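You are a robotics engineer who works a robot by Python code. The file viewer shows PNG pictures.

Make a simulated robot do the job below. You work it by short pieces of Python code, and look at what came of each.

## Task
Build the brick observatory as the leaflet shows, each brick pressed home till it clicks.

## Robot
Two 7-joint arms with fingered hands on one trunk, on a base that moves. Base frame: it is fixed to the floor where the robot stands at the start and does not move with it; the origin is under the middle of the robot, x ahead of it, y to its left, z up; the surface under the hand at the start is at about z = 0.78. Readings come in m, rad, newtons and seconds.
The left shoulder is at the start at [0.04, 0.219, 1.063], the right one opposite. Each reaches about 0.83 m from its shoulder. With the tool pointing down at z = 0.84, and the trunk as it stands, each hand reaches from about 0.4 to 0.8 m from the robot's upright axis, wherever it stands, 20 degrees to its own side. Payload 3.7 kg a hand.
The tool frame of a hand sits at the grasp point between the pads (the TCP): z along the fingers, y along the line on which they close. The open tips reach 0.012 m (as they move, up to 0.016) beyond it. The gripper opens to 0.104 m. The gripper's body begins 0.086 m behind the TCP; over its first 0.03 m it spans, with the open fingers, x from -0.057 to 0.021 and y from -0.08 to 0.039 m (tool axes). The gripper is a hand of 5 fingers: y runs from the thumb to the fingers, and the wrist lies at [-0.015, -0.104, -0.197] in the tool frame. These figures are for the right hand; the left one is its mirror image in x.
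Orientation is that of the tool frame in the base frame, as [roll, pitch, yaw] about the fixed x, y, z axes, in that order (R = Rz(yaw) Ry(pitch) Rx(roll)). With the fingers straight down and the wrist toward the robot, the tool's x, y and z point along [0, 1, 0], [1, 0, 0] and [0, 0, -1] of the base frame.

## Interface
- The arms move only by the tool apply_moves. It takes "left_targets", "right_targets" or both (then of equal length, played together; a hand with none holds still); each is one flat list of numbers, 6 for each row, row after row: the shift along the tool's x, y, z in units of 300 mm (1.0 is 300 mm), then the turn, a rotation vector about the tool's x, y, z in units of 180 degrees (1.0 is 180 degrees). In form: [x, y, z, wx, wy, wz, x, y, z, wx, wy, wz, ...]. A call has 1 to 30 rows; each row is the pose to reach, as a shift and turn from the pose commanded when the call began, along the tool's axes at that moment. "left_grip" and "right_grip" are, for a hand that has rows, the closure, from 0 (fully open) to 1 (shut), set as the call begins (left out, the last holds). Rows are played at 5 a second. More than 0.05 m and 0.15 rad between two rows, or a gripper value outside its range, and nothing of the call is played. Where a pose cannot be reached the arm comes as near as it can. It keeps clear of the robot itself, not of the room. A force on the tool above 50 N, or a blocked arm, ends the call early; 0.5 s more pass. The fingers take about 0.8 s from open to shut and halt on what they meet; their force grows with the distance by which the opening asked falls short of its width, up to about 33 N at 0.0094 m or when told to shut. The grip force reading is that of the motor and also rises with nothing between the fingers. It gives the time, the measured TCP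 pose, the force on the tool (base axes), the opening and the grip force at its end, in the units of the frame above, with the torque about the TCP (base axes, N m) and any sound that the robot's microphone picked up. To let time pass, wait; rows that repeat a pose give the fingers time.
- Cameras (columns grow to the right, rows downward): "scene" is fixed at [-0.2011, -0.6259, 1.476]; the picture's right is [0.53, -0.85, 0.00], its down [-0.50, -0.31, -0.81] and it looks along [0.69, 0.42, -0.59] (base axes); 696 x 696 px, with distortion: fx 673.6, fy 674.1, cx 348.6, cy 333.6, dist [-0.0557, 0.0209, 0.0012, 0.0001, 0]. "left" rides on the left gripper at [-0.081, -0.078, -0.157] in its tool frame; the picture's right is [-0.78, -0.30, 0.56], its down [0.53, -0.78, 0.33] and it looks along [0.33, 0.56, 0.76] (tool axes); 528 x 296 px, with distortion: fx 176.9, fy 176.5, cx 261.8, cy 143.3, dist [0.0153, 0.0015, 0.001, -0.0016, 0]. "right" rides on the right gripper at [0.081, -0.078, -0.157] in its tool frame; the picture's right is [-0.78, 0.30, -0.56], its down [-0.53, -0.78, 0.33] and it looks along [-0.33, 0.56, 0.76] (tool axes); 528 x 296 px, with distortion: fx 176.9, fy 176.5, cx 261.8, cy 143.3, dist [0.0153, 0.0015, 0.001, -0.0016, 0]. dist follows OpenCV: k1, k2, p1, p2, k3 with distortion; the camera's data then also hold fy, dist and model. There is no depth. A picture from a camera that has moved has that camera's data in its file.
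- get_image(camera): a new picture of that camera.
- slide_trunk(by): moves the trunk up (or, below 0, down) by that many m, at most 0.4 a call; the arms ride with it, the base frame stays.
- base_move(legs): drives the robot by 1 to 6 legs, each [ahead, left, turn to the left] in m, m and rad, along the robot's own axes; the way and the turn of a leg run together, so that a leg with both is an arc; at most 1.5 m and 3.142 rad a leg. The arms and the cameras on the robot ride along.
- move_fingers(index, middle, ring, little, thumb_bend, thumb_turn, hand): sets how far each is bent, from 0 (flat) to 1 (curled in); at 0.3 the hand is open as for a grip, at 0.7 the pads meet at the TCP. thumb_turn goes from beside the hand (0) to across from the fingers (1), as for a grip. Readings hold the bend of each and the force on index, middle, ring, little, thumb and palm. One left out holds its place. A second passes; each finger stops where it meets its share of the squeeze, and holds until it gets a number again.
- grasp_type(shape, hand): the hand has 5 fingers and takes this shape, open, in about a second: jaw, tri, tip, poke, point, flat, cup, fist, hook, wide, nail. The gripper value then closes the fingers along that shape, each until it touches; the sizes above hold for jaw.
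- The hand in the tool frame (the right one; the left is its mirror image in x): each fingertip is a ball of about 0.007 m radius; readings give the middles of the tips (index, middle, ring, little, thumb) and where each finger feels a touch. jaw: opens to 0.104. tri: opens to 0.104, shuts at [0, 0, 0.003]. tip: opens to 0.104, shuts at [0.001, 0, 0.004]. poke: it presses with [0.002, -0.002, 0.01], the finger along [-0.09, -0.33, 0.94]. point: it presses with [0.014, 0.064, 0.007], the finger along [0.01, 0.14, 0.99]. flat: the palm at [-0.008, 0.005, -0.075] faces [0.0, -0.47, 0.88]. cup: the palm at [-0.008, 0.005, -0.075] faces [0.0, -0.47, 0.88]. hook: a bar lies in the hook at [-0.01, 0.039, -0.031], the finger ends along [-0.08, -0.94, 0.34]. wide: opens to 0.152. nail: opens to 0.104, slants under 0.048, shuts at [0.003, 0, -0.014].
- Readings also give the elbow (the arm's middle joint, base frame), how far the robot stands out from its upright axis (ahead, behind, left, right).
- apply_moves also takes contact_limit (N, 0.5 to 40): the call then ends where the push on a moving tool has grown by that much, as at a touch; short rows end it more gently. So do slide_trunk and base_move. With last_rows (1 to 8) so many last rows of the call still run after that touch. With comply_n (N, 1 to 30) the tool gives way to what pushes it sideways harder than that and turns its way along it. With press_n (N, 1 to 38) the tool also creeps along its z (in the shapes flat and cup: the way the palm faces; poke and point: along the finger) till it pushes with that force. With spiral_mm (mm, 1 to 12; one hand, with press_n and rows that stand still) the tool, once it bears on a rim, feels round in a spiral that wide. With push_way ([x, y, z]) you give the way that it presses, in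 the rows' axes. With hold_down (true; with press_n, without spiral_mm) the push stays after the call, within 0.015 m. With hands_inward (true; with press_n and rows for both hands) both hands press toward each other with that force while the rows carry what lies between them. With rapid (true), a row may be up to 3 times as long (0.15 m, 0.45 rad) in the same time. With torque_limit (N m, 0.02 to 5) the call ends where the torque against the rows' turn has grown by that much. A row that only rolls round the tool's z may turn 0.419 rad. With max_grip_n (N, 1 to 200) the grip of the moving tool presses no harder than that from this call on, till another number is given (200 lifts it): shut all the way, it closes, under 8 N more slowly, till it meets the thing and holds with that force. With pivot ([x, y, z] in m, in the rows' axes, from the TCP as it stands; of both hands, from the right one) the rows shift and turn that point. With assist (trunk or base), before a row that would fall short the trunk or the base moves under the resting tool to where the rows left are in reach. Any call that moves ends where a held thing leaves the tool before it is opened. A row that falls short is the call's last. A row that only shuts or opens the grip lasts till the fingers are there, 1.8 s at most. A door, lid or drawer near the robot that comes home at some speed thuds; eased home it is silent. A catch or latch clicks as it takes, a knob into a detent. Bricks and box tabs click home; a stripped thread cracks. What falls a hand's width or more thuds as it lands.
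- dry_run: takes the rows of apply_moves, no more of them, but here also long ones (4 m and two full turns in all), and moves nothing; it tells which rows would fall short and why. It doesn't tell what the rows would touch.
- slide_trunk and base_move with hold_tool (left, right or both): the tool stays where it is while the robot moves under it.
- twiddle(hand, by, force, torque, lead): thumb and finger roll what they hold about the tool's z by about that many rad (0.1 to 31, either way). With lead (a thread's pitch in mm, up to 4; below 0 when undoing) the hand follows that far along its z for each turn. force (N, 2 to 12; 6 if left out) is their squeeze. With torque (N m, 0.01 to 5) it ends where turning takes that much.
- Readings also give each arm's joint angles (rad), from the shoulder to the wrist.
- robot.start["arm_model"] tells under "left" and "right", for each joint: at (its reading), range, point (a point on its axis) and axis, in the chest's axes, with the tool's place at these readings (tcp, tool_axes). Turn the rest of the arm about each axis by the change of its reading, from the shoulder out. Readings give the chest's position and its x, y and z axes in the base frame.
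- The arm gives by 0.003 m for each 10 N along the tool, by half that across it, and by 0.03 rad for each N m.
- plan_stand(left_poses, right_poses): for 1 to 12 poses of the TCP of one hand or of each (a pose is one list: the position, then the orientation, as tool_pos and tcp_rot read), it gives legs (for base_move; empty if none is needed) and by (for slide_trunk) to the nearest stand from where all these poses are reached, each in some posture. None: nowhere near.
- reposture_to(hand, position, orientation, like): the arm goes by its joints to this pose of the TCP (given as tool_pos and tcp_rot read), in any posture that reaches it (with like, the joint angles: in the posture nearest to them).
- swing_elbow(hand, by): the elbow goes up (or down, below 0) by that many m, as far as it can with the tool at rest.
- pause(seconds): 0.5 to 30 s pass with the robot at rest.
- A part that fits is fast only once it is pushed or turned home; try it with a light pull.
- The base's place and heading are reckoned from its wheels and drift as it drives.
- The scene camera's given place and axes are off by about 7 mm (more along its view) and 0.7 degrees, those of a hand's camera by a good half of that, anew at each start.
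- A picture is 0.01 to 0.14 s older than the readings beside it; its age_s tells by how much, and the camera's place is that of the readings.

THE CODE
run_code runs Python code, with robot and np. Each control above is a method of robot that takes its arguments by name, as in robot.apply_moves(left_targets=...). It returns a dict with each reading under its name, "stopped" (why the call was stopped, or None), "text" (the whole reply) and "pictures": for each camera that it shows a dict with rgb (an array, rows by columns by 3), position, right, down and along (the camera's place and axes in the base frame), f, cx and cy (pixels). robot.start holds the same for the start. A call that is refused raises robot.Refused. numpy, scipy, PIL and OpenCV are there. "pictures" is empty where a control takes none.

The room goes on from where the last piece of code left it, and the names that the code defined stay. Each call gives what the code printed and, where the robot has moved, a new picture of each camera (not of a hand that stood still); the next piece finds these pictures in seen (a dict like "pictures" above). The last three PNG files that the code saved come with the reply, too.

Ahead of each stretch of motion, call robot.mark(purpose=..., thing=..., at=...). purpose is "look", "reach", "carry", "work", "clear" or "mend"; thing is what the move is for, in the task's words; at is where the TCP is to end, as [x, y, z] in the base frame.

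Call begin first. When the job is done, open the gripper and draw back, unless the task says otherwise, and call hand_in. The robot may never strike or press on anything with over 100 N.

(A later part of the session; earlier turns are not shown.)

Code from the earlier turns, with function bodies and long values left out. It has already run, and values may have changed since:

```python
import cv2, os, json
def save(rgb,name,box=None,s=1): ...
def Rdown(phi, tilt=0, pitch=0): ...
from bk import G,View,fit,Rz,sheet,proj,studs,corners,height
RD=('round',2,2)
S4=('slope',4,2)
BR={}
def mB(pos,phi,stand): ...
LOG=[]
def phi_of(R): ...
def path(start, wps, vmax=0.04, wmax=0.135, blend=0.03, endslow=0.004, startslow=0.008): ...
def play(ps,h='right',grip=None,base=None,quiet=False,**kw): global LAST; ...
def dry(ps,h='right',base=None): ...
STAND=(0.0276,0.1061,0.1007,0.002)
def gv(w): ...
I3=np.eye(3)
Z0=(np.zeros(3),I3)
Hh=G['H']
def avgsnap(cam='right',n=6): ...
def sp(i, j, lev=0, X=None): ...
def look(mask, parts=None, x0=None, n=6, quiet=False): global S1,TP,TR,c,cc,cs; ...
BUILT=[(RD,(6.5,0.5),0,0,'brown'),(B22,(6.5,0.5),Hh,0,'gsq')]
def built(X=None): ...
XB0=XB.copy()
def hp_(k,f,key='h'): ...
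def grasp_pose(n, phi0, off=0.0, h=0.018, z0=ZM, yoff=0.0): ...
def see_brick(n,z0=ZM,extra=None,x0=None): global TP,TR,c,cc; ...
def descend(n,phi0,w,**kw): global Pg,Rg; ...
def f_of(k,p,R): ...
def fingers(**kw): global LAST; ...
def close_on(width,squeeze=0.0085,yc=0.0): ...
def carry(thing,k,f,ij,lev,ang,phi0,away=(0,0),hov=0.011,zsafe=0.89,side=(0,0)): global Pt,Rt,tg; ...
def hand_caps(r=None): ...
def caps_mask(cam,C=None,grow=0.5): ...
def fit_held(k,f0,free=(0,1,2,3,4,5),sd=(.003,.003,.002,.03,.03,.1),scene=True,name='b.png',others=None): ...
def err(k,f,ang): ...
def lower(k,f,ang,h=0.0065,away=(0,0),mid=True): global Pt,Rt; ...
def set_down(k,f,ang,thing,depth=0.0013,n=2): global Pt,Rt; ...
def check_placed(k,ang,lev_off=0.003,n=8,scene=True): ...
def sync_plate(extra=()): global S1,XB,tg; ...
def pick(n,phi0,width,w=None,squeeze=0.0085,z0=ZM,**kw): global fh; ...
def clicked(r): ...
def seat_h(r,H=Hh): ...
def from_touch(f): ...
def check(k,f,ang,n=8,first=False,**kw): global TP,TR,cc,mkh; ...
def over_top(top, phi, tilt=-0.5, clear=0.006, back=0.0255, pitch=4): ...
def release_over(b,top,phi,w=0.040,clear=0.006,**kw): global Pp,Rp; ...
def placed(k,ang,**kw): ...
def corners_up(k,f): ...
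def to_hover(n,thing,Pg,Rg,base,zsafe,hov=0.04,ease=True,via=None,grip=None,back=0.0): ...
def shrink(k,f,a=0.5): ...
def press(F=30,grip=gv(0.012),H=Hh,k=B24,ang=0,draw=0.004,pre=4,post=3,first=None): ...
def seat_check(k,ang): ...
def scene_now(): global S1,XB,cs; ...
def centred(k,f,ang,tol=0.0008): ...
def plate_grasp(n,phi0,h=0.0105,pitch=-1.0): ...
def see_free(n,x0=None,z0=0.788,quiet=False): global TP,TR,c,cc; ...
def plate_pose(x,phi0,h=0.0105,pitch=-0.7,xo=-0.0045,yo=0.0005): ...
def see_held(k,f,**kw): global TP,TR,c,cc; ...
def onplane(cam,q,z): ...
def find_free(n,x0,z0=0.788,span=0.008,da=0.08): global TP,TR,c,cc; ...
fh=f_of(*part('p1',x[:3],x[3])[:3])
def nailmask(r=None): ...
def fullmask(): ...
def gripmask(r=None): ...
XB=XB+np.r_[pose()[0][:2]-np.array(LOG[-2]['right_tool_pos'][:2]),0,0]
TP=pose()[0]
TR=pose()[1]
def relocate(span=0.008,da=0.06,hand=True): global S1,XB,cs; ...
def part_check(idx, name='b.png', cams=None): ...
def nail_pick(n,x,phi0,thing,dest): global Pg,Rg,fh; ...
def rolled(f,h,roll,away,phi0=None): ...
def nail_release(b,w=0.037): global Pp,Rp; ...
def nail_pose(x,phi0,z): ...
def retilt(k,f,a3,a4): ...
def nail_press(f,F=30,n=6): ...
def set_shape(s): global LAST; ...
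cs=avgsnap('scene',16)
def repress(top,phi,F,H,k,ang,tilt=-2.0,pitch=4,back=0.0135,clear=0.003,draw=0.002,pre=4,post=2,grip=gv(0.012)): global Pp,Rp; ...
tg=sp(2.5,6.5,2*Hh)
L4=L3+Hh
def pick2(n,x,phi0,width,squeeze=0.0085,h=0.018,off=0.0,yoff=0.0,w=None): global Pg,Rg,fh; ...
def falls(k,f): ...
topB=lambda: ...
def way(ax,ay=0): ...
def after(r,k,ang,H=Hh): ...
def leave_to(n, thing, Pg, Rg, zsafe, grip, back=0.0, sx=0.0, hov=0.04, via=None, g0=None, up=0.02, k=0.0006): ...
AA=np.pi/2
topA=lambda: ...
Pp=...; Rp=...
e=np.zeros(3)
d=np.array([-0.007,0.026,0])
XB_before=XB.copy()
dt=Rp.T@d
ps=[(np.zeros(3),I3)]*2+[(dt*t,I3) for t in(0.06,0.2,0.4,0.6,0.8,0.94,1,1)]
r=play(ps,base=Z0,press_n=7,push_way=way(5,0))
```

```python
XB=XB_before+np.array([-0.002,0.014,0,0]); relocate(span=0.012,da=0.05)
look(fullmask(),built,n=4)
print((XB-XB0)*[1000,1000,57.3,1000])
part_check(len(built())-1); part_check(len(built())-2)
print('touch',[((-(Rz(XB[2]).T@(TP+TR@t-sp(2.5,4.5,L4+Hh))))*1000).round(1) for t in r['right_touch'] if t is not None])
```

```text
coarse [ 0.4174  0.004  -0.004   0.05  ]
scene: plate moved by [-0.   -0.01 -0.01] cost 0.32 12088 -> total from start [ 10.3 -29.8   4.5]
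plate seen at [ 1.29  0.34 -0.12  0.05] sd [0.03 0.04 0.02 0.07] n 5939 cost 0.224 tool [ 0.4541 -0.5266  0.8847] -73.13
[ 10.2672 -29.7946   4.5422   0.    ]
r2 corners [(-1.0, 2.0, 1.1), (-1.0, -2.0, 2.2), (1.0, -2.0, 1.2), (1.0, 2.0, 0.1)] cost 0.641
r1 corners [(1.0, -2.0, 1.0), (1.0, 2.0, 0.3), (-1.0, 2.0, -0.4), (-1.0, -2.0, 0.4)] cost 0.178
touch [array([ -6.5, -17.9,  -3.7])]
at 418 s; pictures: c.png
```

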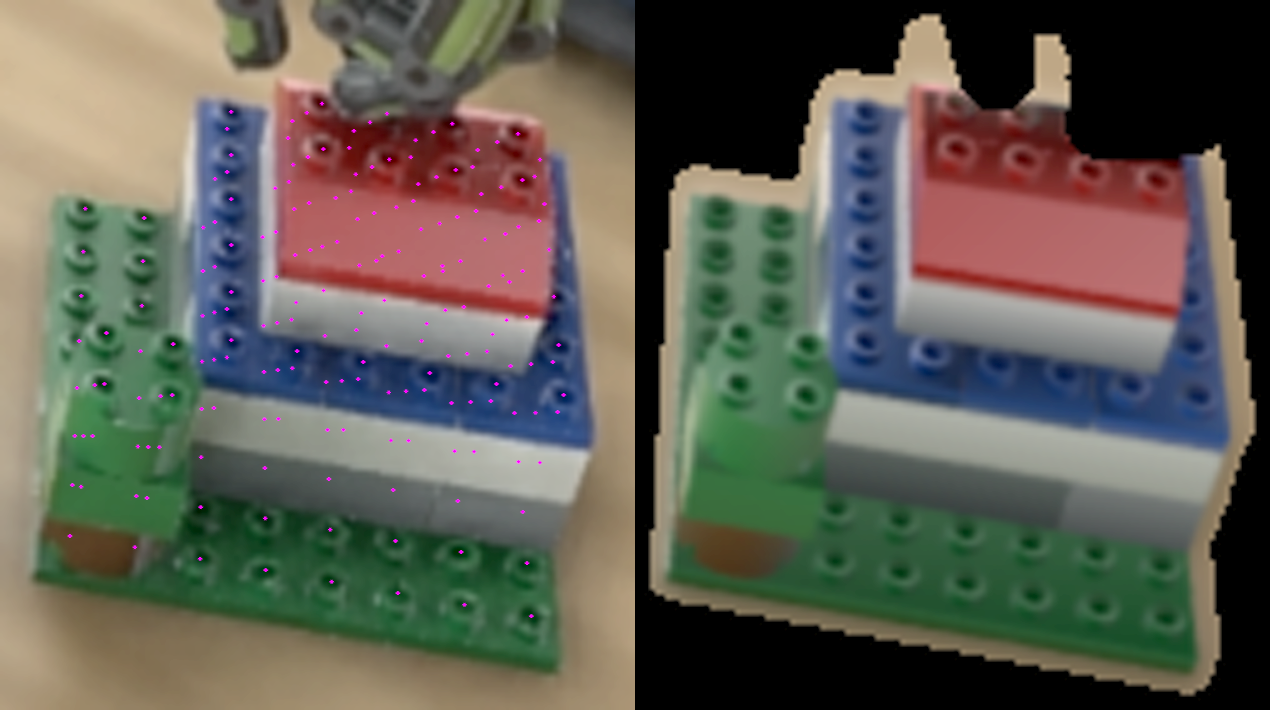

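```python
for l in LOG:
    if l.get('time') and 40<l['time']<150 and (l.get('right_touch') or l.get('heard')):
        print(l.get('time'),l['right_tool_pos'],round(np.degrees(l['right_tcp_rot'][2])-90),l['right_wrist_force'],[l['right_finger forces'][i] for i in(0,1,4)],[t for t in (l.get('right_touch') or []) if t is not None],l.get('heard'),[l['right_bend'][i] for i in(0,1,4)])
for n in('black','gold','or'): print(n,BR[n]['x'],BR[n]['k'])
for ph in(-45,-30,0):
    Pg,Rg=grasp_pose('black',ph,off=-0.00075,h=0.0175,z0=0.787); print(ph,mB(Pg,ph,STAND))
```

```text
47.6 [0.4371, 0.0508, 0.8256] 17 [-0.3, 0.5, -0.6] [3.9, 4.5, 8.5] [[0.0089, 0.0141, 0.0038], [-0.0076, 0.0139, 0.0069], [-0.0002, -0.0175, 0.0043]] None [0.63, 0.63, 0.63]
54.2 [0.3931, -0.192, 0.8531] 60 [0.0, 0.0, -1.0] [4.0, 4.7, 8.8] [[0.009, 0.014, 0.0044], [-0.0067, 0.0137, 0.0071], [0.0011, -0.0185, 0.0035]] None [0.63, 0.63, 0.63]
59.3 [0.4031, -0.1937, 0.8526] 61 [0.1, 1.3, 0.1] [3.9, 3.6, 7.6] [[0.0092, 0.0138, 0.0038], [-0.0089, 0.0144, 0.0053], [0.0008, -0.0175, 0.0042]] None [0.62, 0.63, 0.63]
60.6 [0.3824, -0.1789, 0.8303] 62 [0.1, -0.2, 1.0] [3.9, 3.7, 7.7] [[0.0096, 0.0139, 0.0042], [-0.0079, 0.0143, 0.0048], [-0.0003, -0.0176, 0.004]] None [0.62, 0.63, 0.63]
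62.3 [0.3836, -0.1781, 0.8212] 62 [1.3, 0.7, 4.6] [3.2, 3.4, 6.6] [[0.0087, 0.0142, 0.0043], [-0.0075, 0.0145, 0.0072], [0.0001, -0.0175, 0.0039]] None [0.62, 0.62, 0.63]
67.4 [0.3839, -0.18, 0.8065] 62 [3.2, -1.0, 6.3] [17.6, 11.5, 20.4] [[0.0105, 0.0187, 0.0046], [-0.0077, 0.0027, 0.0039], [0.0004, -0.0102, 0.002]] click, pop [0.59, 0.72, 0.65]
73.4 [0.4003, -0.1789, 0.844] 62 [0.2, 0.7, -0.4] [4.4, 3.1, 7.5] [[0.0087, 0.0131, 0.0052], [-0.009, 0.0149, 0.0062], [0.0003, -0.0177, 0.0027]] None [0.63, 0.62, 0.62]
78.9 [0.3524, -0.4888, 0.8498] -79 [1.0, 0.2, 0.0] [4.3, 3.0, 7.4] [[0.0083, 0.0124, 0.0043], [-0.0092, 0.0149, 0.0057], [-0.0003, -0.0175, 0.003]] None [0.63, 0.62, 0.62]
80.0 [0.3608, -0.4854, 0.8356] -80 [0.0, 0.8, -0.9] [4.3, 3.2, 7.5] [[0.0101, 0.013, 0.0051], [-0.01, 0.0158, 0.0064], [0.0002, -0.0186, 0.0028]] None [0.63, 0.62, 0.62]
80.7 [0.3621, -0.4838, 0.8302] -80 [1.1, 0.2, 5.2] [4.6, 3.5, 8.2] [[0.0094, 0.0129, 0.0049], [-0.0089, 0.0151, 0.0056], [0.0006, -0.0168, 0.0029]] None [0.63, 0.63, 0.62]
85.3 [0.3593, -0.4816, 0.8407] -75 [-2.6, -4.6, 20.5] [14.9, 5.5, 0.1] [[0.0057, 0.0114, 0.0121], [-0.0102, 0.0062, 0.0111]] click [0.68, 0.7, 0.68]
86.0 [0.3587, -0.4798, 0.8415] -75 [-0.7, 1.2, 4.2] [0.0, 4.6, 0.0] [[-0.012, 0.009, 0.012]] None [0.68, 0.67, 0.68]
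86.8 [0.3567, -0.4739, 0.8413] -75 [0.1, 0.7, 2.7] [0.1, 2.3, 0.0] [[-0.0093, 0.0137, 0.0116]] None [0.68, 0.65, 0.67]
88.7 [0.3573, -0.4765, 0.8372] -75 [-6.5, -1.3, 28.5] [5.2, 29.1, 0.0] [[0.0069, 0.0117, 0.0095], [-0.0101, 0.0093, 0.0083]] click [0.7, 0.7, 0.68]
95.4 [0.4245, -0.0989, 0.8032] -30 [-0.5, 0.4, 0.6] [2.7, 2.3, 5.1] [[0.0039, 0.0133, 0.0038], [-0.008, 0.0141, 0.0054], [-0.0003, -0.0155, 0.0041]] None [0.6, 0.6, 0.61]
96.5 [0.4242, -0.1021, 0.8318] -30 [-0.4, 0.5, -0.3] [4.1, 4.1, 7.3] [[0.0039, 0.0154, 0.0039], [-0.0079, 0.0152, 0.0057], [-0.0002, -0.0152, 0.004]] None [0.61, 0.6, 0.62]
100.5 [0.3694, -0.5045, 0.8642] -7 [0.4, -0.6, -0.2] [4.1, 3.8, 7.1] [[0.0039, 0.015, 0.0041], [-0.0082, 0.0154, 0.0047], [0.0, -0.0164, 0.0047]] None [0.61, 0.6, 0.62]
101.4 [0.37, -0.5073, 0.8475] -7 [-0.6, 0.2, 0.9] [4.1, 3.9, 7.1] [[0.0039, 0.0148, 0.0048], [-0.007, 0.0148, 0.0056], [-0.0003, -0.0156, 0.0037]] None [0.61, 0.6, 0.62]
102.1 [0.3701, -0.5074, 0.8426] -7 [0.2, -0.6, 3.0] [4.2, 4.1, 7.4] [[0.0037, 0.015, 0.0033], [-0.0078, 0.0153, 0.004], [-0.0005, -0.0168, 0.0037]] None [0.61, 0.61, 0.62]
103.2 [0.3696, -0.5067, 0.8364] -7 [-2.2, 0.7, 9.1] [1.5, 7.7, 8.0] [[0.0044, 0.0155, 0.0045], [-0.0089, 0.0171, 0.0089], [-0.0017, -0.0144, 0.0032]] None [0.59, 0.61, 0.6]
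108.1 [0.3623, -0.5116, 0.8564] 15 [-1.5, -4.9, 26.1] [8.9, 22.2, 0.1] [[0.008, 0.009, 0.0089], [-0.0091, 0.0087, 0.0083]] click [0.7, 0.7, 0.69]
116.4 [0.687, 0.1105, 0.8068] -31 [-0.3, -0.6, -0.2] [1.6, 2.6, 4.3] [[0.0054, 0.0173, 0.0053], [-0.0107, 0.0148, 0.005], [0.0014, -0.0145, 0.0028]] None [0.57, 0.59, 0.61]
122.5 [0.4198, -0.542, 0.8209] 13 [-1.2, 0.6, -0.1] [1.5, 3.2, 4.8] [[0.0062, 0.0173, 0.0045], [-0.0104, 0.0155, 0.0052], [0.0009, -0.0147, 0.0045]] None [0.57, 0.59, 0.62]
123.4 [0.4171, -0.5387, 0.8106] 18 [-0.2, -0.9, -0.8] [1.6, 3.2, 4.8] [[0.006, 0.0175, 0.005], [-0.0107, 0.0167, 0.0056], [0.001, -0.0151, 0.004]] None [0.57, 0.59, 0.62]
124.1 [0.4161, -0.5387, 0.8076] 18 [-0.1, -1.2, 2.1] [1.8, 3.3, 5.3] [[0.0058, 0.0176, 0.0052], [-0.0115, 0.0154, 0.0053], [0.0009, -0.0151, 0.004]] None [0.57, 0.59, 0.62]
128.0 [0.4143, -0.5427, 0.817] 13 [-0.4, -3.1, 30.3] [10.8, 12.6, 13.8] [[0.0062, 0.0047, 0.0062], [-0.009, 0.0058, 0.0069], [0.0029, -0.0069, 0.0081]] click [0.71, 0.71, 0.67]
137.2 [0.6159, 0.0356, 0.8051] -68 [-0.2, 0.4, 0.2] [2.1, 3.4, 5.6] [[0.0071, 0.0183, 0.0047], [-0.011, 0.0152, 0.0055], [0.0014, -0.0136, 0.0037]] None [0.57, 0.58, 0.62]
142.6 [0.4705, -0.5134, 0.8119] -76 [-0.3, 0.3, 1.0] [2.0, 3.4, 5.3] [[0.0075, 0.0185, 0.0059], [-0.0109, 0.016, 0.0052], [0.0007, -0.0142, 0.0037]] None [0.57, 0.59, 0.62]
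143.5 [0.4661, -0.5145, 0.8093] -72 [0.3, 0.5, 0.5] [2.0, 3.4, 5.4] [[0.0069, 0.0187, 0.0055], [-0.0109, 0.0151, 0.0052], [0.0011, -0.0147, 0.0044]] None [0.57, 0.59, 0.62]
144.4 [0.464, -0.515, 0.8051] -72 [-0.9, -0.1, 3.7] [2.1, 3.7, 6.1] [[0.0072, 0.0166, 0.0052], [-0.0112, 0.0159, 0.0056], [0.0007, -0.0153, 0.0037]] None [0.57, 0.59, 0.62]
148.6 [0.4588, -0.5049, 0.8185] -76 [-4.3, -0.1, 32.2] [10.2, 25.2, 0.0] [[0.0071, 0.0118, 0.0077], [-0.0095, 0.0118, 0.0079]] click [0.68, 0.69, 0.66]
black [ 0.6898 -0.024   0.7803] ('round', 2, 2)
gold [0.6927 0.0331 0.7742] ('round', 2, 2)
or [ 0.6444 -0.1794  2.9856] ('slope', 2, 2)
-45 0.46791028539698476
-30 0.546893284162166
0 0.6121177469635533
at 418 s; pictures: none, as the robot has not moved
```

```python
Pg,Rg=grasp_pose('black',-45,off=-0.00075,h=0.0175,z0=0.787)
base=(TP.copy(),Rp); p0=base[0]; d=Pg[:2]-p0[:2]; u=d/np.linalg.norm(d)
pre=[(p0+[0,0,z_],Rp) for z_ in(0.005,0.016)]; st=pre[-1]
w=[(np.r_[p0[:2]+0.01*u,0.935],Rp),(np.r_[Pg[:2]-0.03*u,0.89],Rg),(Pg+[0,0,0.04],Rg)]
ps=path(st,w,blend=0.05,startslow=0.014); t=dry(pre+ps,base=base); print(t[:200],len(ps))
if 'every row is in reach' in t:
    robot.mark(purpose='clear',thing='red roof slope',at=st[0].tolist())
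    r=play(pre,base=base)
    robot.mark(purpose='reach',thing='black round brick',at=Pg.tolist())
    r=play(ps+[ps[-1]],base=st,grip=gv(0.044))
    relocate(hand=False); part_check(len(built())-1); part_check(len(built())-2)
    x=see_free('black',z0=0.787)
```

```text
every row is in reach 18
t=419.1 stop=None pos=[ 0.4553 -0.5262  0.9014] phi=-73.27 tilt=[4.22 0.06] F=[0.1, -1.0, 0.0] T=[-0.01, 0.0, 0.01] w=0.0111 gf=0.1 ff=[0.1, 0.0, 0.0, 0.0, 0.0, 0.1] q=[2.058, 1.62, -1.859, 1.518, 0.991, -1.58, 1.22] el=[0.1267, -0.4234, 1.0477]
    right joints allow a turn about the tool's z of : [1.571, -2.094]
t=423.9 stop=None pos=[ 0.6924 -0.0207  0.847 ] phi=-44.97 tilt=[-0.09  0.17] F=[-0.4, -0.4, 0.6] T=[-0.01, -0.01, 0.05] w=0.0437 gf=0.2 ff=[0.0, 0.1, 0.0, 0.1, 0.0, 0.0] q=[1.707, 0.337, -1.857, 1.124, 1.141, -1.48, 1.723] el=[0.4002, -0.1656, 1.0894]
    right joints allow a turn about the tool's z of : [0.698, -2.269]
coarse [0.3977 0.     0.     0.    ]
scene: plate moved by [ 0. -0.  0.] cost 0.298 12932 -> total from start [ 10.3 -29.8   4.6]
r2 corners [(-1.0, 2.0, 1.3), (-1.0, -2.0, 1.5), (1.0, -2.0, 0.5), (1.0, 2.0, 0.3)] cost 0.102
r1 corners [(1.0, -2.0, 0.5), (1.0, 2.0, 0.2), (-1.0, 2.0, 0.2), (-1.0, -2.0, 0.4)] cost 0.106
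black at [ 0.6882 -0.023   0.7791  0.7878] moved [-1.56  0.95 -0.06  0.79] cost 0.128 n 939 in tool [-0.0048 -0.0018  0.06    0.0033 -0.0028  0.0063]
at 424 s; pictures: scene, right, c.png, a.png
```

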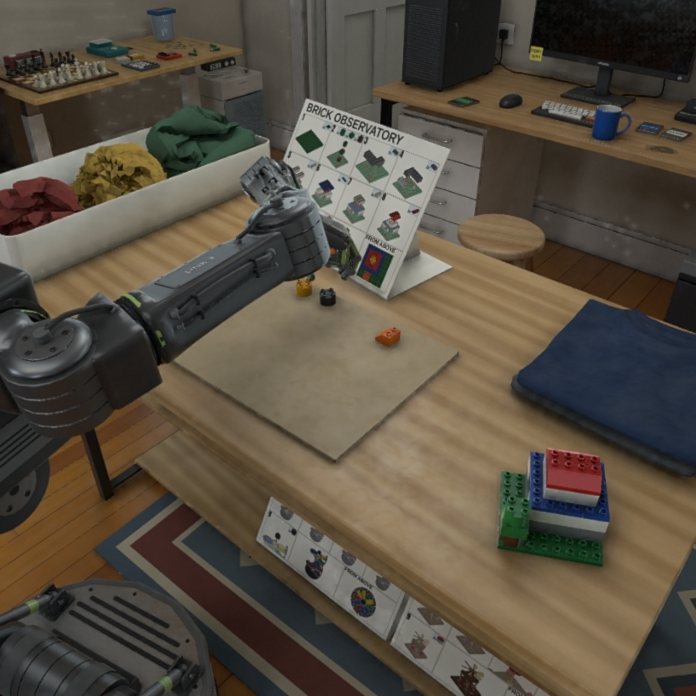

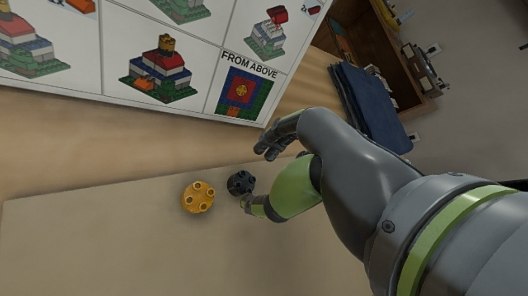

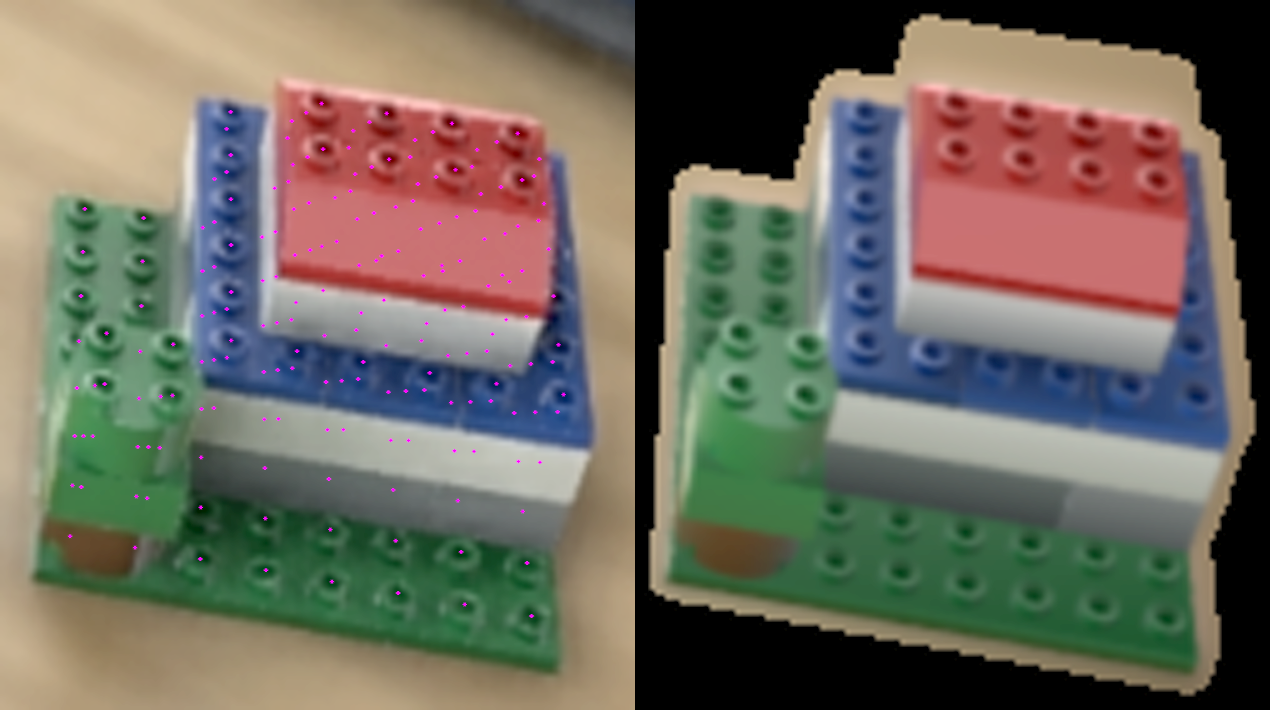

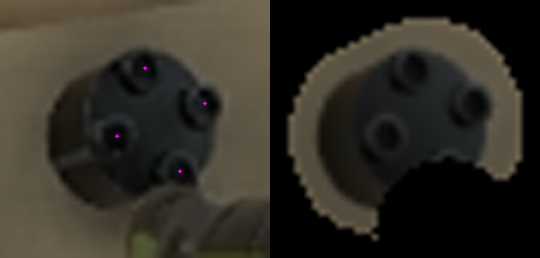

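```python
c=avgsnap('right',12); im=np.clip(c['rgb'],0,255).astype(np.uint8)
save(cv2.resize(im[0:130,0:320],None,fx=4.5,fy=4.5,interpolation=cv2.INTER_CUBIC),'a.png')
im=np.clip(cs['rgb'],0,255).astype(np.uint8)
save(cv2.resize(im[440:540,520:620],None,fx=10,fy=10,interpolation=cv2.INTER_CUBIC),'b.png')
```

```text
at 424 s; pictures: a.png, b.png
```

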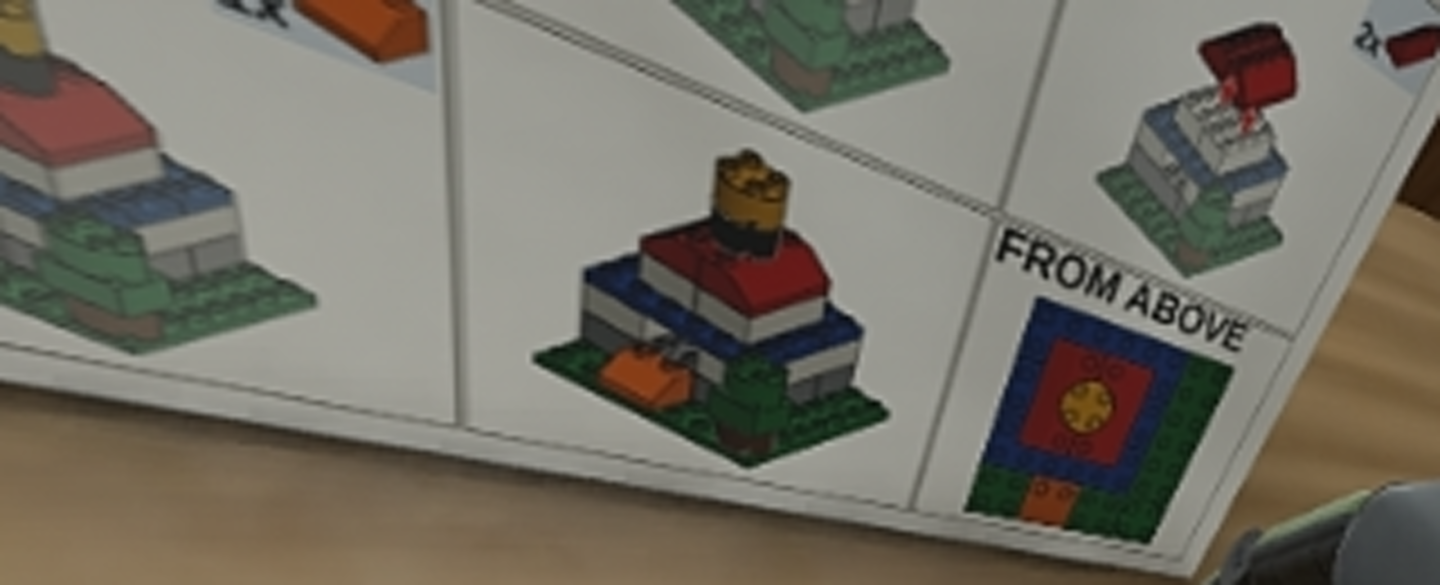

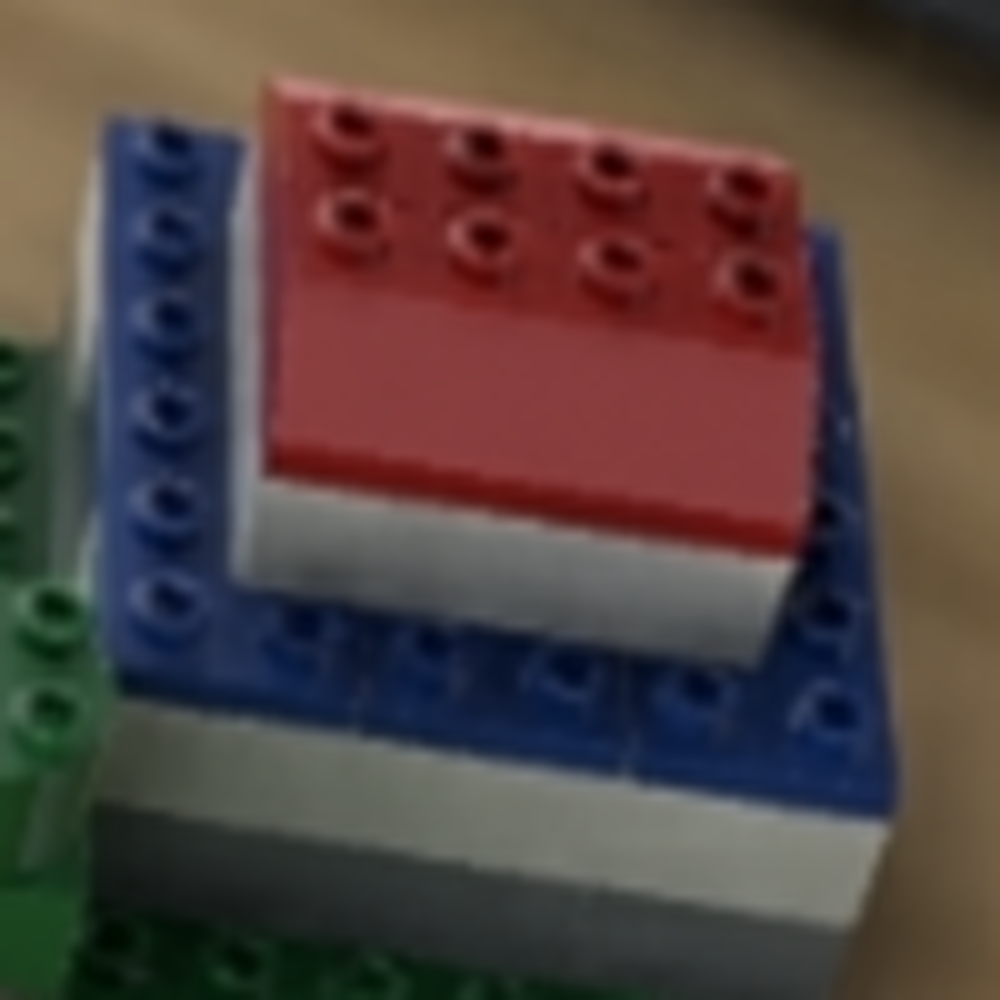

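```python
ok=pick2('black',x,-45,0.0314,squeeze=0.0096,h=0.0175,off=-0.00075,yoff=-0.0005); print(ok)
if ok: f=see_held(RD,from_touch(fh))
```

```text
4 rows
t=425.1 stop=None pos=[ 0.6908 -0.0213  0.8025] phi=-44.97 tilt=[ 0.15 -0.17] F=[0.3, -0.4, -0.2] T=[-0.01, -0.02, -0.01] w=0.0437 gf=0.0 ff=[0.0, 0.0, 0.1, 0.0, 0.0, 0.0] q=[1.627, 0.33, -1.868, 1.11, 1.096, -1.435, 1.759] el=[0.4042, -0.1663, 1.0635]
    right joints allow a turn about the tool's z of : [0.698, -2.269]
black at [ 0.6885 -0.0239  0.7829  0.787 ] moved [ 0.28 -0.86  0.21 -0.74] cost 0.213 n 1034 in tool [-0.0028  0.0001  0.0158 -0.0023  0.0037  0.0024]
t=426.3 stop=None pos=[ 0.6909 -0.0213  0.8029] phi=-44.97 tilt=[ 0.15 -0.17] F=[0.1, 1.1, -0.2] T=[0.01, -0.03, 0.0] w=0.0247 gf=10.1 ff=[4.2, 5.5, 0.0, 0.0, 9.9, 0.1] q=[1.627, 0.33, -1.868, 1.112, 1.096, -1.435, 1.759] el=[0.4042, -0.1663, 1.0635]
    left_mean force : [-0.02, 0.17, 0.0]
    right_mean force : [-0.18, -0.06, 0.16]
    right_touch : [[0.0038, 0.0161, 0.0044], [-0.0092, 0.017, 0.0041], None, None, [0.0006, -0.013, 0.0027]]
     [0.59, 0.59, 0.95, 0.96, 0.63, 1.0] [[0.0064, 0.0209, 0.0042], [-0.0114, 0.0207, 0.0038], [0.002, -0.0179, 0.0024]]
True
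held [-2.7  0.7 12.9] [-0.021 -0.065  0.068] sd [0.3 0.3 0.5 8.6 7.6 8.9] cost 0.245 [702]
world [ 0.6891 -0.0242  0.7903] tool [ 0.6906 -0.0218  0.8032]
at 426 s; pictures: scene, right, a.png, b.png
```

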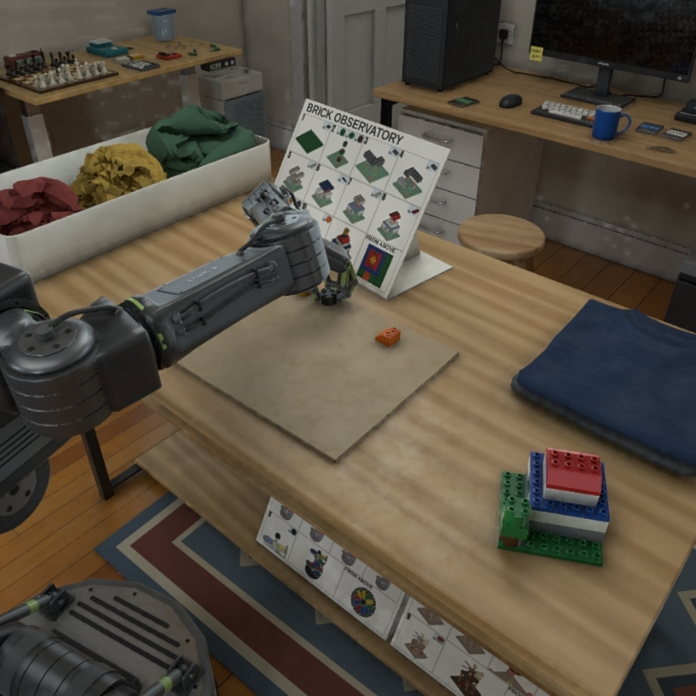

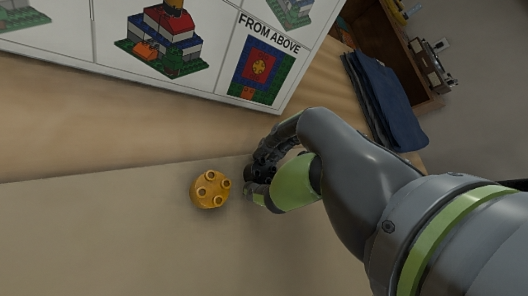

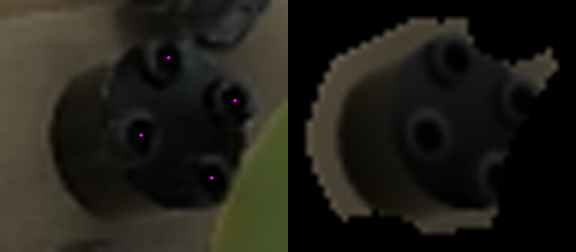

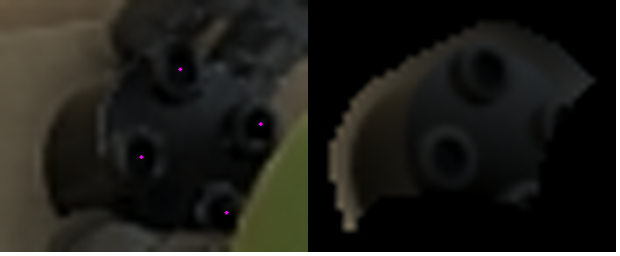

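```python
f=retilt(RD,f,f[3]*0.5,f[4]*0.5); f[2]+=0.0007; print(f)
r=carry('black round brick',RD,f,(2.5,4.5),L4+Hh,0,-70,hov=0.013,zsafe=0.93)
if r is not None and not r['stopped']: f=check(RD,f,0,first=True)
```

```text
[-0.0021  0.0005  0.0136 -0.0107 -0.0324  0.0678]
22 rows
t=431.8 stop=None pos=[ 0.4505 -0.5552  0.8937] phi=-66.14 tilt=[0.61 2.01] F=[0.3, -0.4, -0.1] T=[0.0, -0.01, -0.01] w=0.0242 gf=9.8 ff=[4.5, 5.4, 0.1, 0.0, 10.0, 0.0] q=[2.021, 1.698, -1.822, 1.515, 0.962, -1.421, 1.072] el=[0.1048, -0.4248, 1.0367]
    right_touch : [[0.0053, 0.0166, 0.0042], [-0.0095, 0.017, 0.0042], None, None, [0.001, -0.0128, 0.0032]]
    right joints allow a turn about the tool's z of : [1.571, -1.92]
plate seen at [ 0.46  0.57 -0.25  0.73] sd [0.02 0.03 0.02 0.06] n 8443 cost 0.227 tool [ 0.4502 -0.5556  0.8929] -66.0
scene: plate moved by [-0.03 -0.02 -0.02] cost 0.272 11680 total [ 10.2 -29.8   4.6]
held [-2.5  1.3 13.4] [-0.008 -0.018  0.054] sd [0.1 0.2 0.1 6.6 6.  7.3] cost 0.166 [707, 589]
error: i -0.49 j 1.60 height 10.20 mm, yaw 0.94 deg, lean [-0.9 -0.5]
at 432 s; pictures: scene, right, b.png
```

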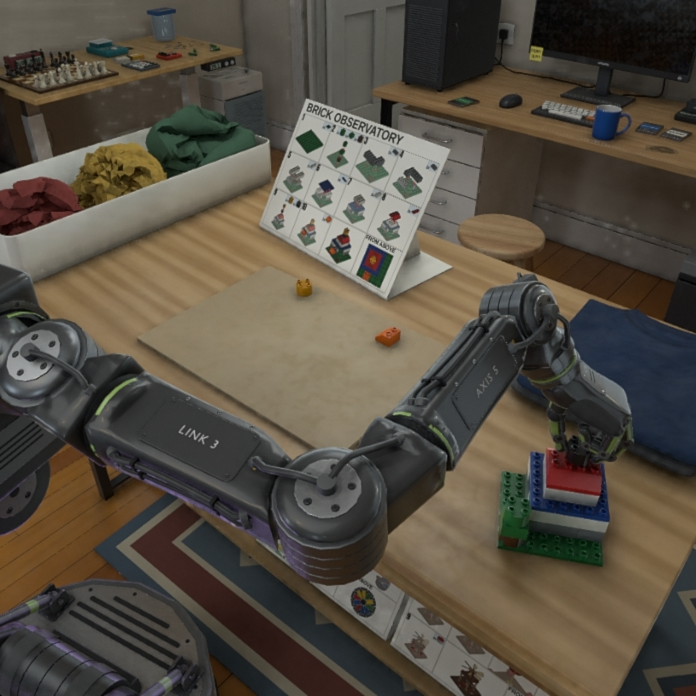

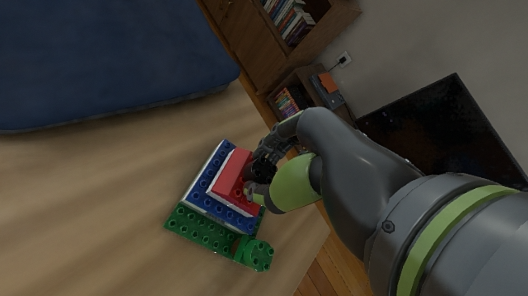

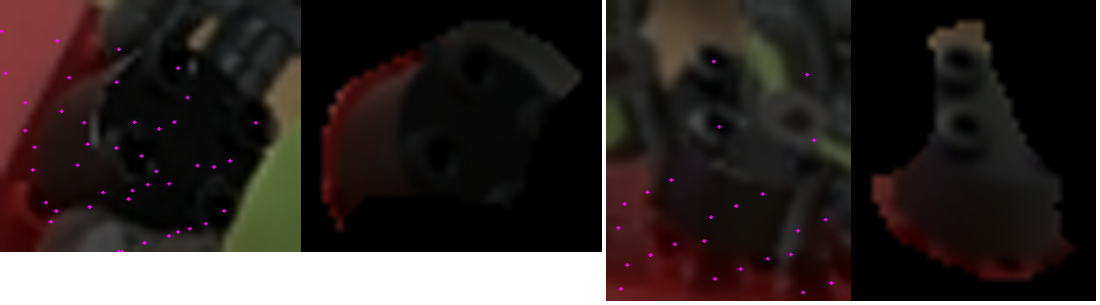

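```python
f[1]=0.0016
b=set_down(RD,f,0,'black round brick',depth=0.0015)
f=check(RD,f,0); centred(RD,f,0); corners_up(RD,f)
```

```text
t=432.5 stop=None pos=[ 0.4485 -0.5526  0.8869] phi=-67.13 tilt=[0.26 1.09] F=[0.5, -0.9, 2.0] T=[0.0, -0.01, 0.02] w=0.0242 gf=10.7 ff=[5.1, 5.9, 0.1, 0.0, 10.2, 0.0] q=[2.004, 1.696, -1.834, 1.527, 0.948, -1.424, 1.107] el=[0.1064, -0.425, 1.0419]
    right_touch : [[0.0049, 0.0173, 0.0034], [-0.0108, 0.0175, 0.0036], None, None, [0.0005, -0.0133, 0.0029]]
    right joints allow a turn about the tool's z of : [1.571, -1.92]
plate seen at [-0.22  0.15 -0.52  0.39] sd [0.02 0.03 0.02 0.06] n 8628 cost 0.233 tool [ 0.449  -0.5538  0.8862] -66.69
scene: plate moved by [-0.87  0.2  -0.38] cost 0.282 11338 total [  9.4 -29.6   4.3]
held [-2.5  1.4 12.9] [-0.01  -0.005  0.047] sd [0.1 0.1 0.1 6.6 5.2 6.3] cost 0.163 [715, 567]
error: i 0.23 j -0.31 height 3.99 mm, yaw 0.67 deg, lean [-0.9 -0. ]
worst corner off by 0.65 mm; height 3.99
bottom corners (di,dj,mm over seat) [(1.0, 1.0, 3.8), (-1.0, 1.0, 4.3), (-1.0, -1.0, 4.1), (1.0, -1.0, 3.7)]
at 432 s; pictures: scene, right, b.png
```

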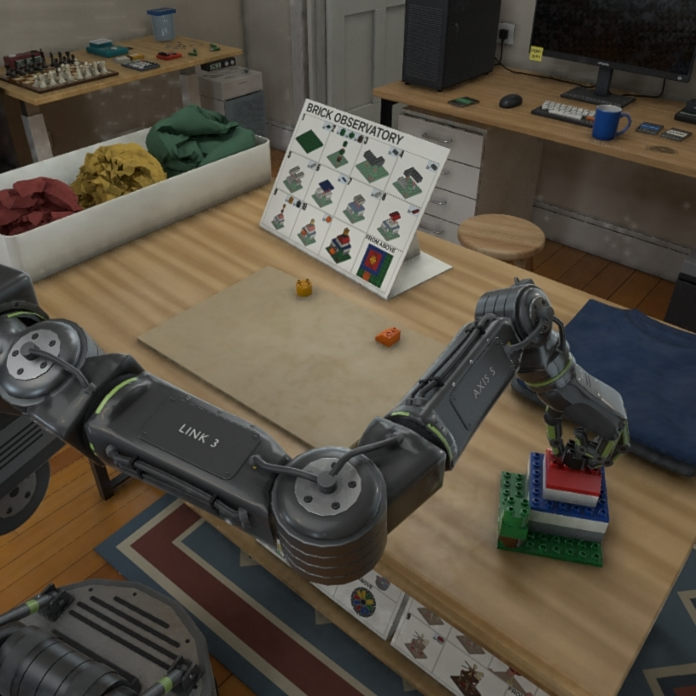

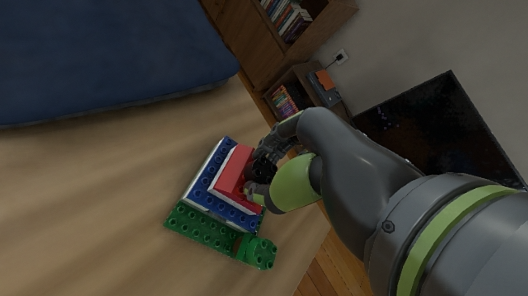

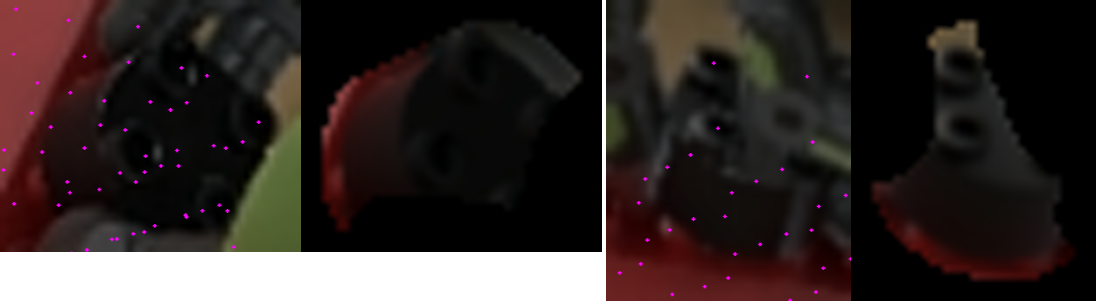

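```python
phi=np.degrees(XB[2])-90
top=tg+[0,0,Hh+0.004]+Rz(XB[2])@[0.001,0,0]
r=release_over(b,top,phi,w=0.042,clear=0.008,back=0.0115,pitch=4,tilt=-2)
f=placed(RD,0); corners_up(RD,f); centred(RD,f,0)
```

```text
t=434.1 stop=None pos=[ 0.4434 -0.5449  0.9177] phi=-70.60 tilt=[ 3.98 -2.01] F=[0.5, 0.1, 0.1] T=[-0.02, -0.02, -0.02] w=0.0407 gf=0.1 ff=[0.0, 0.0, 0.0, 0.0, 0.1, 0.0] q=[2.023, 1.625, -1.752, 1.466, 0.979, -1.609, 1.072] el=[0.1231, -0.4254, 1.0503]
    right joints allow a turn about the tool's z of : [1.571, -1.92]
scene: plate moved by [-0.87  0.42  0.19] cost 0.281 11688 total [  8.5 -29.1   4.4]
plate seen at [ 0.42 -0.28 -0.26 -0.09] sd [0.03 0.03 0.02 0.07] n 6680 cost 0.225 tool [ 0.4433 -0.5457  0.9186] -70.42
held [ 0.9 13.4 44.4] [ 0.045  0.076 -0.004] sd [0.1 0.1 0.1 4.1 4.5 4.2] cost 0.129 [873, 999]
error: i -0.09 j 0.10 height 4.05 mm, yaw -0.19 deg, lean [-0.  -6.9]
press pose off by [ 1.3299  0.1425 -1.46  ] tips [[0.0082, 0.0286, 0.0044], [-0.0088, 0.0284, 0.0038], [-0.0001, -0.0293, 0.0038]]
bottom corners (di,dj,mm over seat) [(1.0, 1.0, 1.6), (-1.0, 1.0, 2.9), (-1.0, -1.0, 6.5), (1.0, -1.0, 5.2)]
worst corner off by 0.26 mm; height 4.05
at 434 s; pictures: scene, right, b.png
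```

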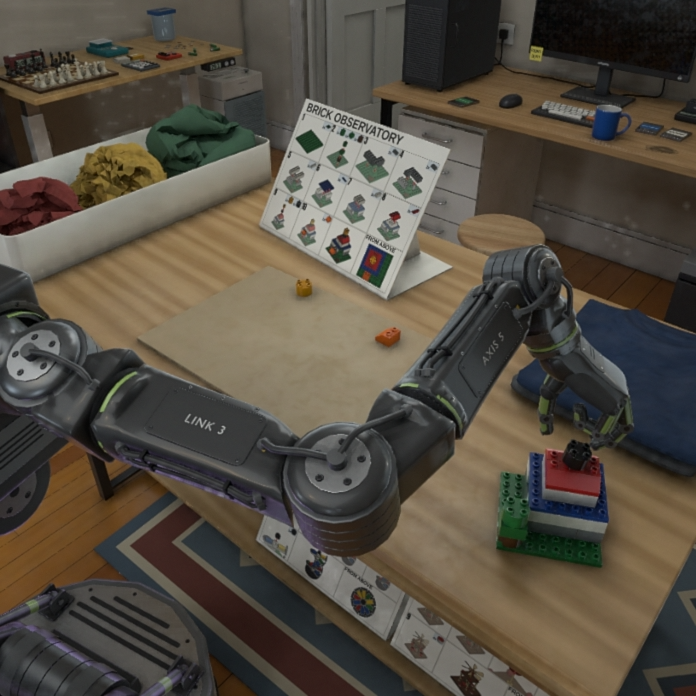

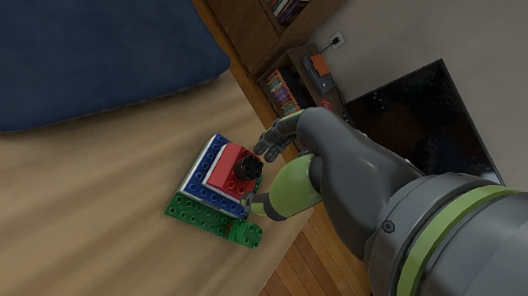

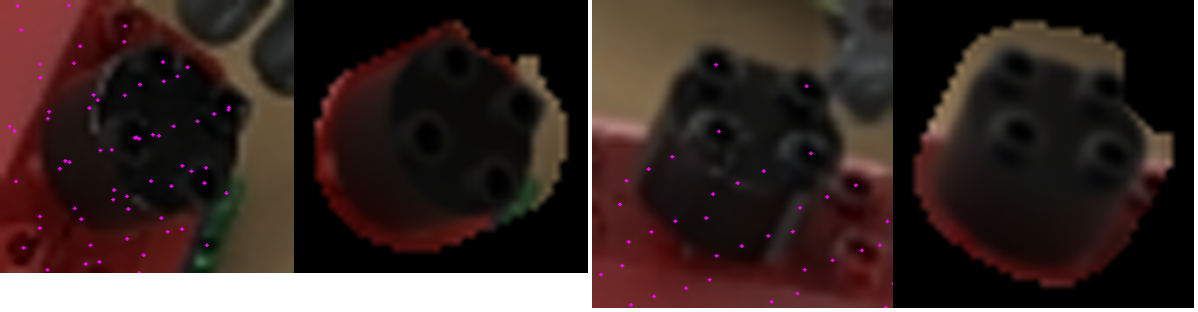

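```python
robot.mark(purpose='work',thing='black round brick',at=(Pp-[0,0,0.013]).tolist())
e=np.array([-0.0003,-0.0005,0])
r=play([(e,I3)]*6,base=Z0,press_n=10,grip=gv(0.012),push_way=way(0,0))
f=after(r,RD,0)
```

```text
t=436.6 stop=None pos=[ 0.4432 -0.5435  0.9041] phi=-70.46 tilt=[ 3.47 -1.78] F=[-0.7, -1.1, 8.2] T=[-0.17, 0.0, 0.02] w=0.0132 gf=0.1 ff=[3.8, 6.1, 0.1, 0.1, 0.0, 0.0] q=[1.991, 1.641, -1.77, 1.487, 0.977, -1.567, 1.105] el=[0.1208, -0.4234, 1.0466]
    left_mean force : [-0.1, -0.09, 0.07]
    right_mean force : [0.06, -0.47, 5.42]
    right_touch : [[0.0067, 0.0142, 0.0086], [-0.0092, 0.014, 0.0085], None, None, None]
    right joints allow a turn about the tool's z of : [1.571, -1.92]
click False F on hand in tool [-1.   0.8 -8.2] tips [[0.0079, 0.0117, 0.003], [-0.0089, 0.0132, 0.004], [-0.0003, -0.0143, 0.0022]]
plate seen at [ 0.07  0.2  -0.18 -0.28] sd [0.02 0.03 0.02 0.07] n 6927 cost 0.234 tool [ 0.443  -0.5442  0.9049] -70.31
touch over seat [np.float64(2.9), np.float64(3.5)] touch (i,j) mm from centre [[-7.4, 2.0], [8.4, 1.8]]
scene: plate moved by [-0.07  0.03 -0.07] cost 0.287 11658 total [  8.4 -29.1   4.4]
plate seen at [ 0.13  0.15 -0.11 -0.33] sd [0.02 0.03 0.02 0.07] n 7166 cost 0.226 tool [ 0.443  -0.5442  0.9049] -70.38
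held [-0.2 13.8 31.2] [-0.083  0.042  0.002] sd [0.1 0.1 0.1 6.9 6.3 7.6] cost 0.139 [368, 638]
error: i 0.11 j 0.26 height 3.67 mm, yaw -0.13 deg, lean [-1.  1.]
bottom corners (di,dj,mm over seat) [(1.0, 1.0, 3.9), (-1.0, 1.0, 4.2), (-1.0, -1.0, 3.5), (1.0, -1.0, 3.1)]
at 437 s; pictures: scene, right, b.png
```

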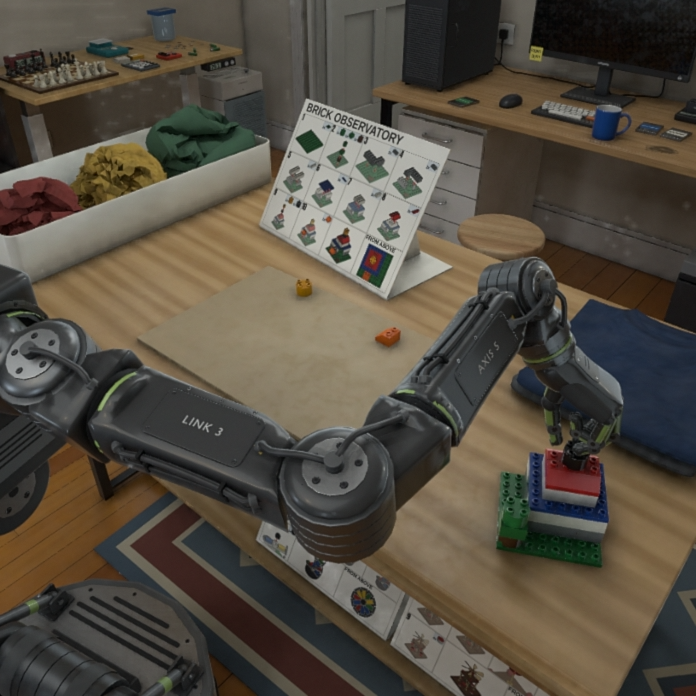

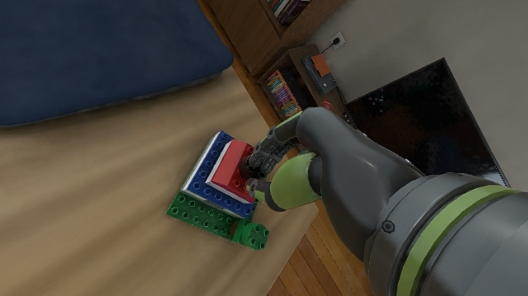

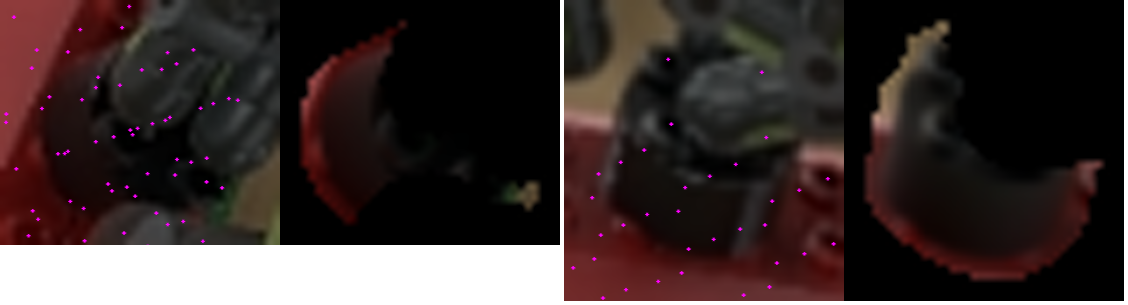

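```python
yv=Rp.T@Rdown(phi_of(Rp))[:,1]
r=play([(-yv*0.001*t,I3) for t in(0.3,0.6,1,1,1,1)],base=Z0,press_n=27,push_way=way(0,0))
f=after(r,RD,0); print(r.get('heard'))
```

```text
t=438.3 stop=None pos=[ 0.444  -0.5435  0.902 ] phi=-70.48 tilt=[ 2.5  -1.78] F=[-2.2, -4.6, 28.2] T=[-0.5, 0.06, 0.04] w=0.0127 gf=0.1 ff=[7.2, 26.1, 0.0, 0.0, 0.0, 0.0] q=[1.974, 1.644, -1.777, 1.496, 0.965, -1.541, 1.122] el=[0.1208, -0.4226, 1.043]
    left_mean force : [0.01, -0.22, -0.1]
    right_mean force : [-1.02, -3.48, 25.73]
    right_touch : [[0.0063, 0.0147, 0.0086], [-0.0088, 0.0142, 0.0095], None, None, None]
    right joints allow a turn about the tool's z of : [1.571, -1.92]
    heard : click
click True F on hand in tool [ -3.6   3.6 -28.2] tips [[0.0093, 0.0115, 0.0032], [-0.0089, 0.0132, 0.004], [-0.0003, -0.0143, 0.0022]]
plate seen at [ 1.51 -0.06 -0.1   0.3 ] sd [0.02 0.03 0.02 0.07] n 7228 cost 0.208 tool [ 0.443  -0.5443  0.9012] -70.36
touch over seat [np.float64(-0.6), np.float64(-1.0)] touch (i,j) mm from centre [[-7.1, 2.7], [8.0, 2.2]]
scene: plate moved by [-0.01  0.01  0.  ] cost 0.282 11603 total [  8.4 -29.1   4.4]
plate seen at [ 1.53 -0.03 -0.12  0.4 ] sd [0.02 0.03 0.02 0.06] n 7378 cost 0.215 tool [ 0.443  -0.5443  0.9011] -70.35
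held [-0.1 13.3 30.5] [-0.067  0.027  0.001] sd [0.1 0.1 0.1 5.9 6.5 7.1] cost 0.114 [361, 628]
error: i -0.04 j 0.45 height 0.80 mm, yaw -0.03 deg, lean [-0.4  1.4]
bottom corners (di,dj,mm over seat) [(1.0, 1.0, 1.2), (-1.0, 1.0, 1.2), (-1.0, -1.0, 0.4), (1.0, -1.0, 0.4)]
click
at 438 s; pictures: scene, right, b.png
```

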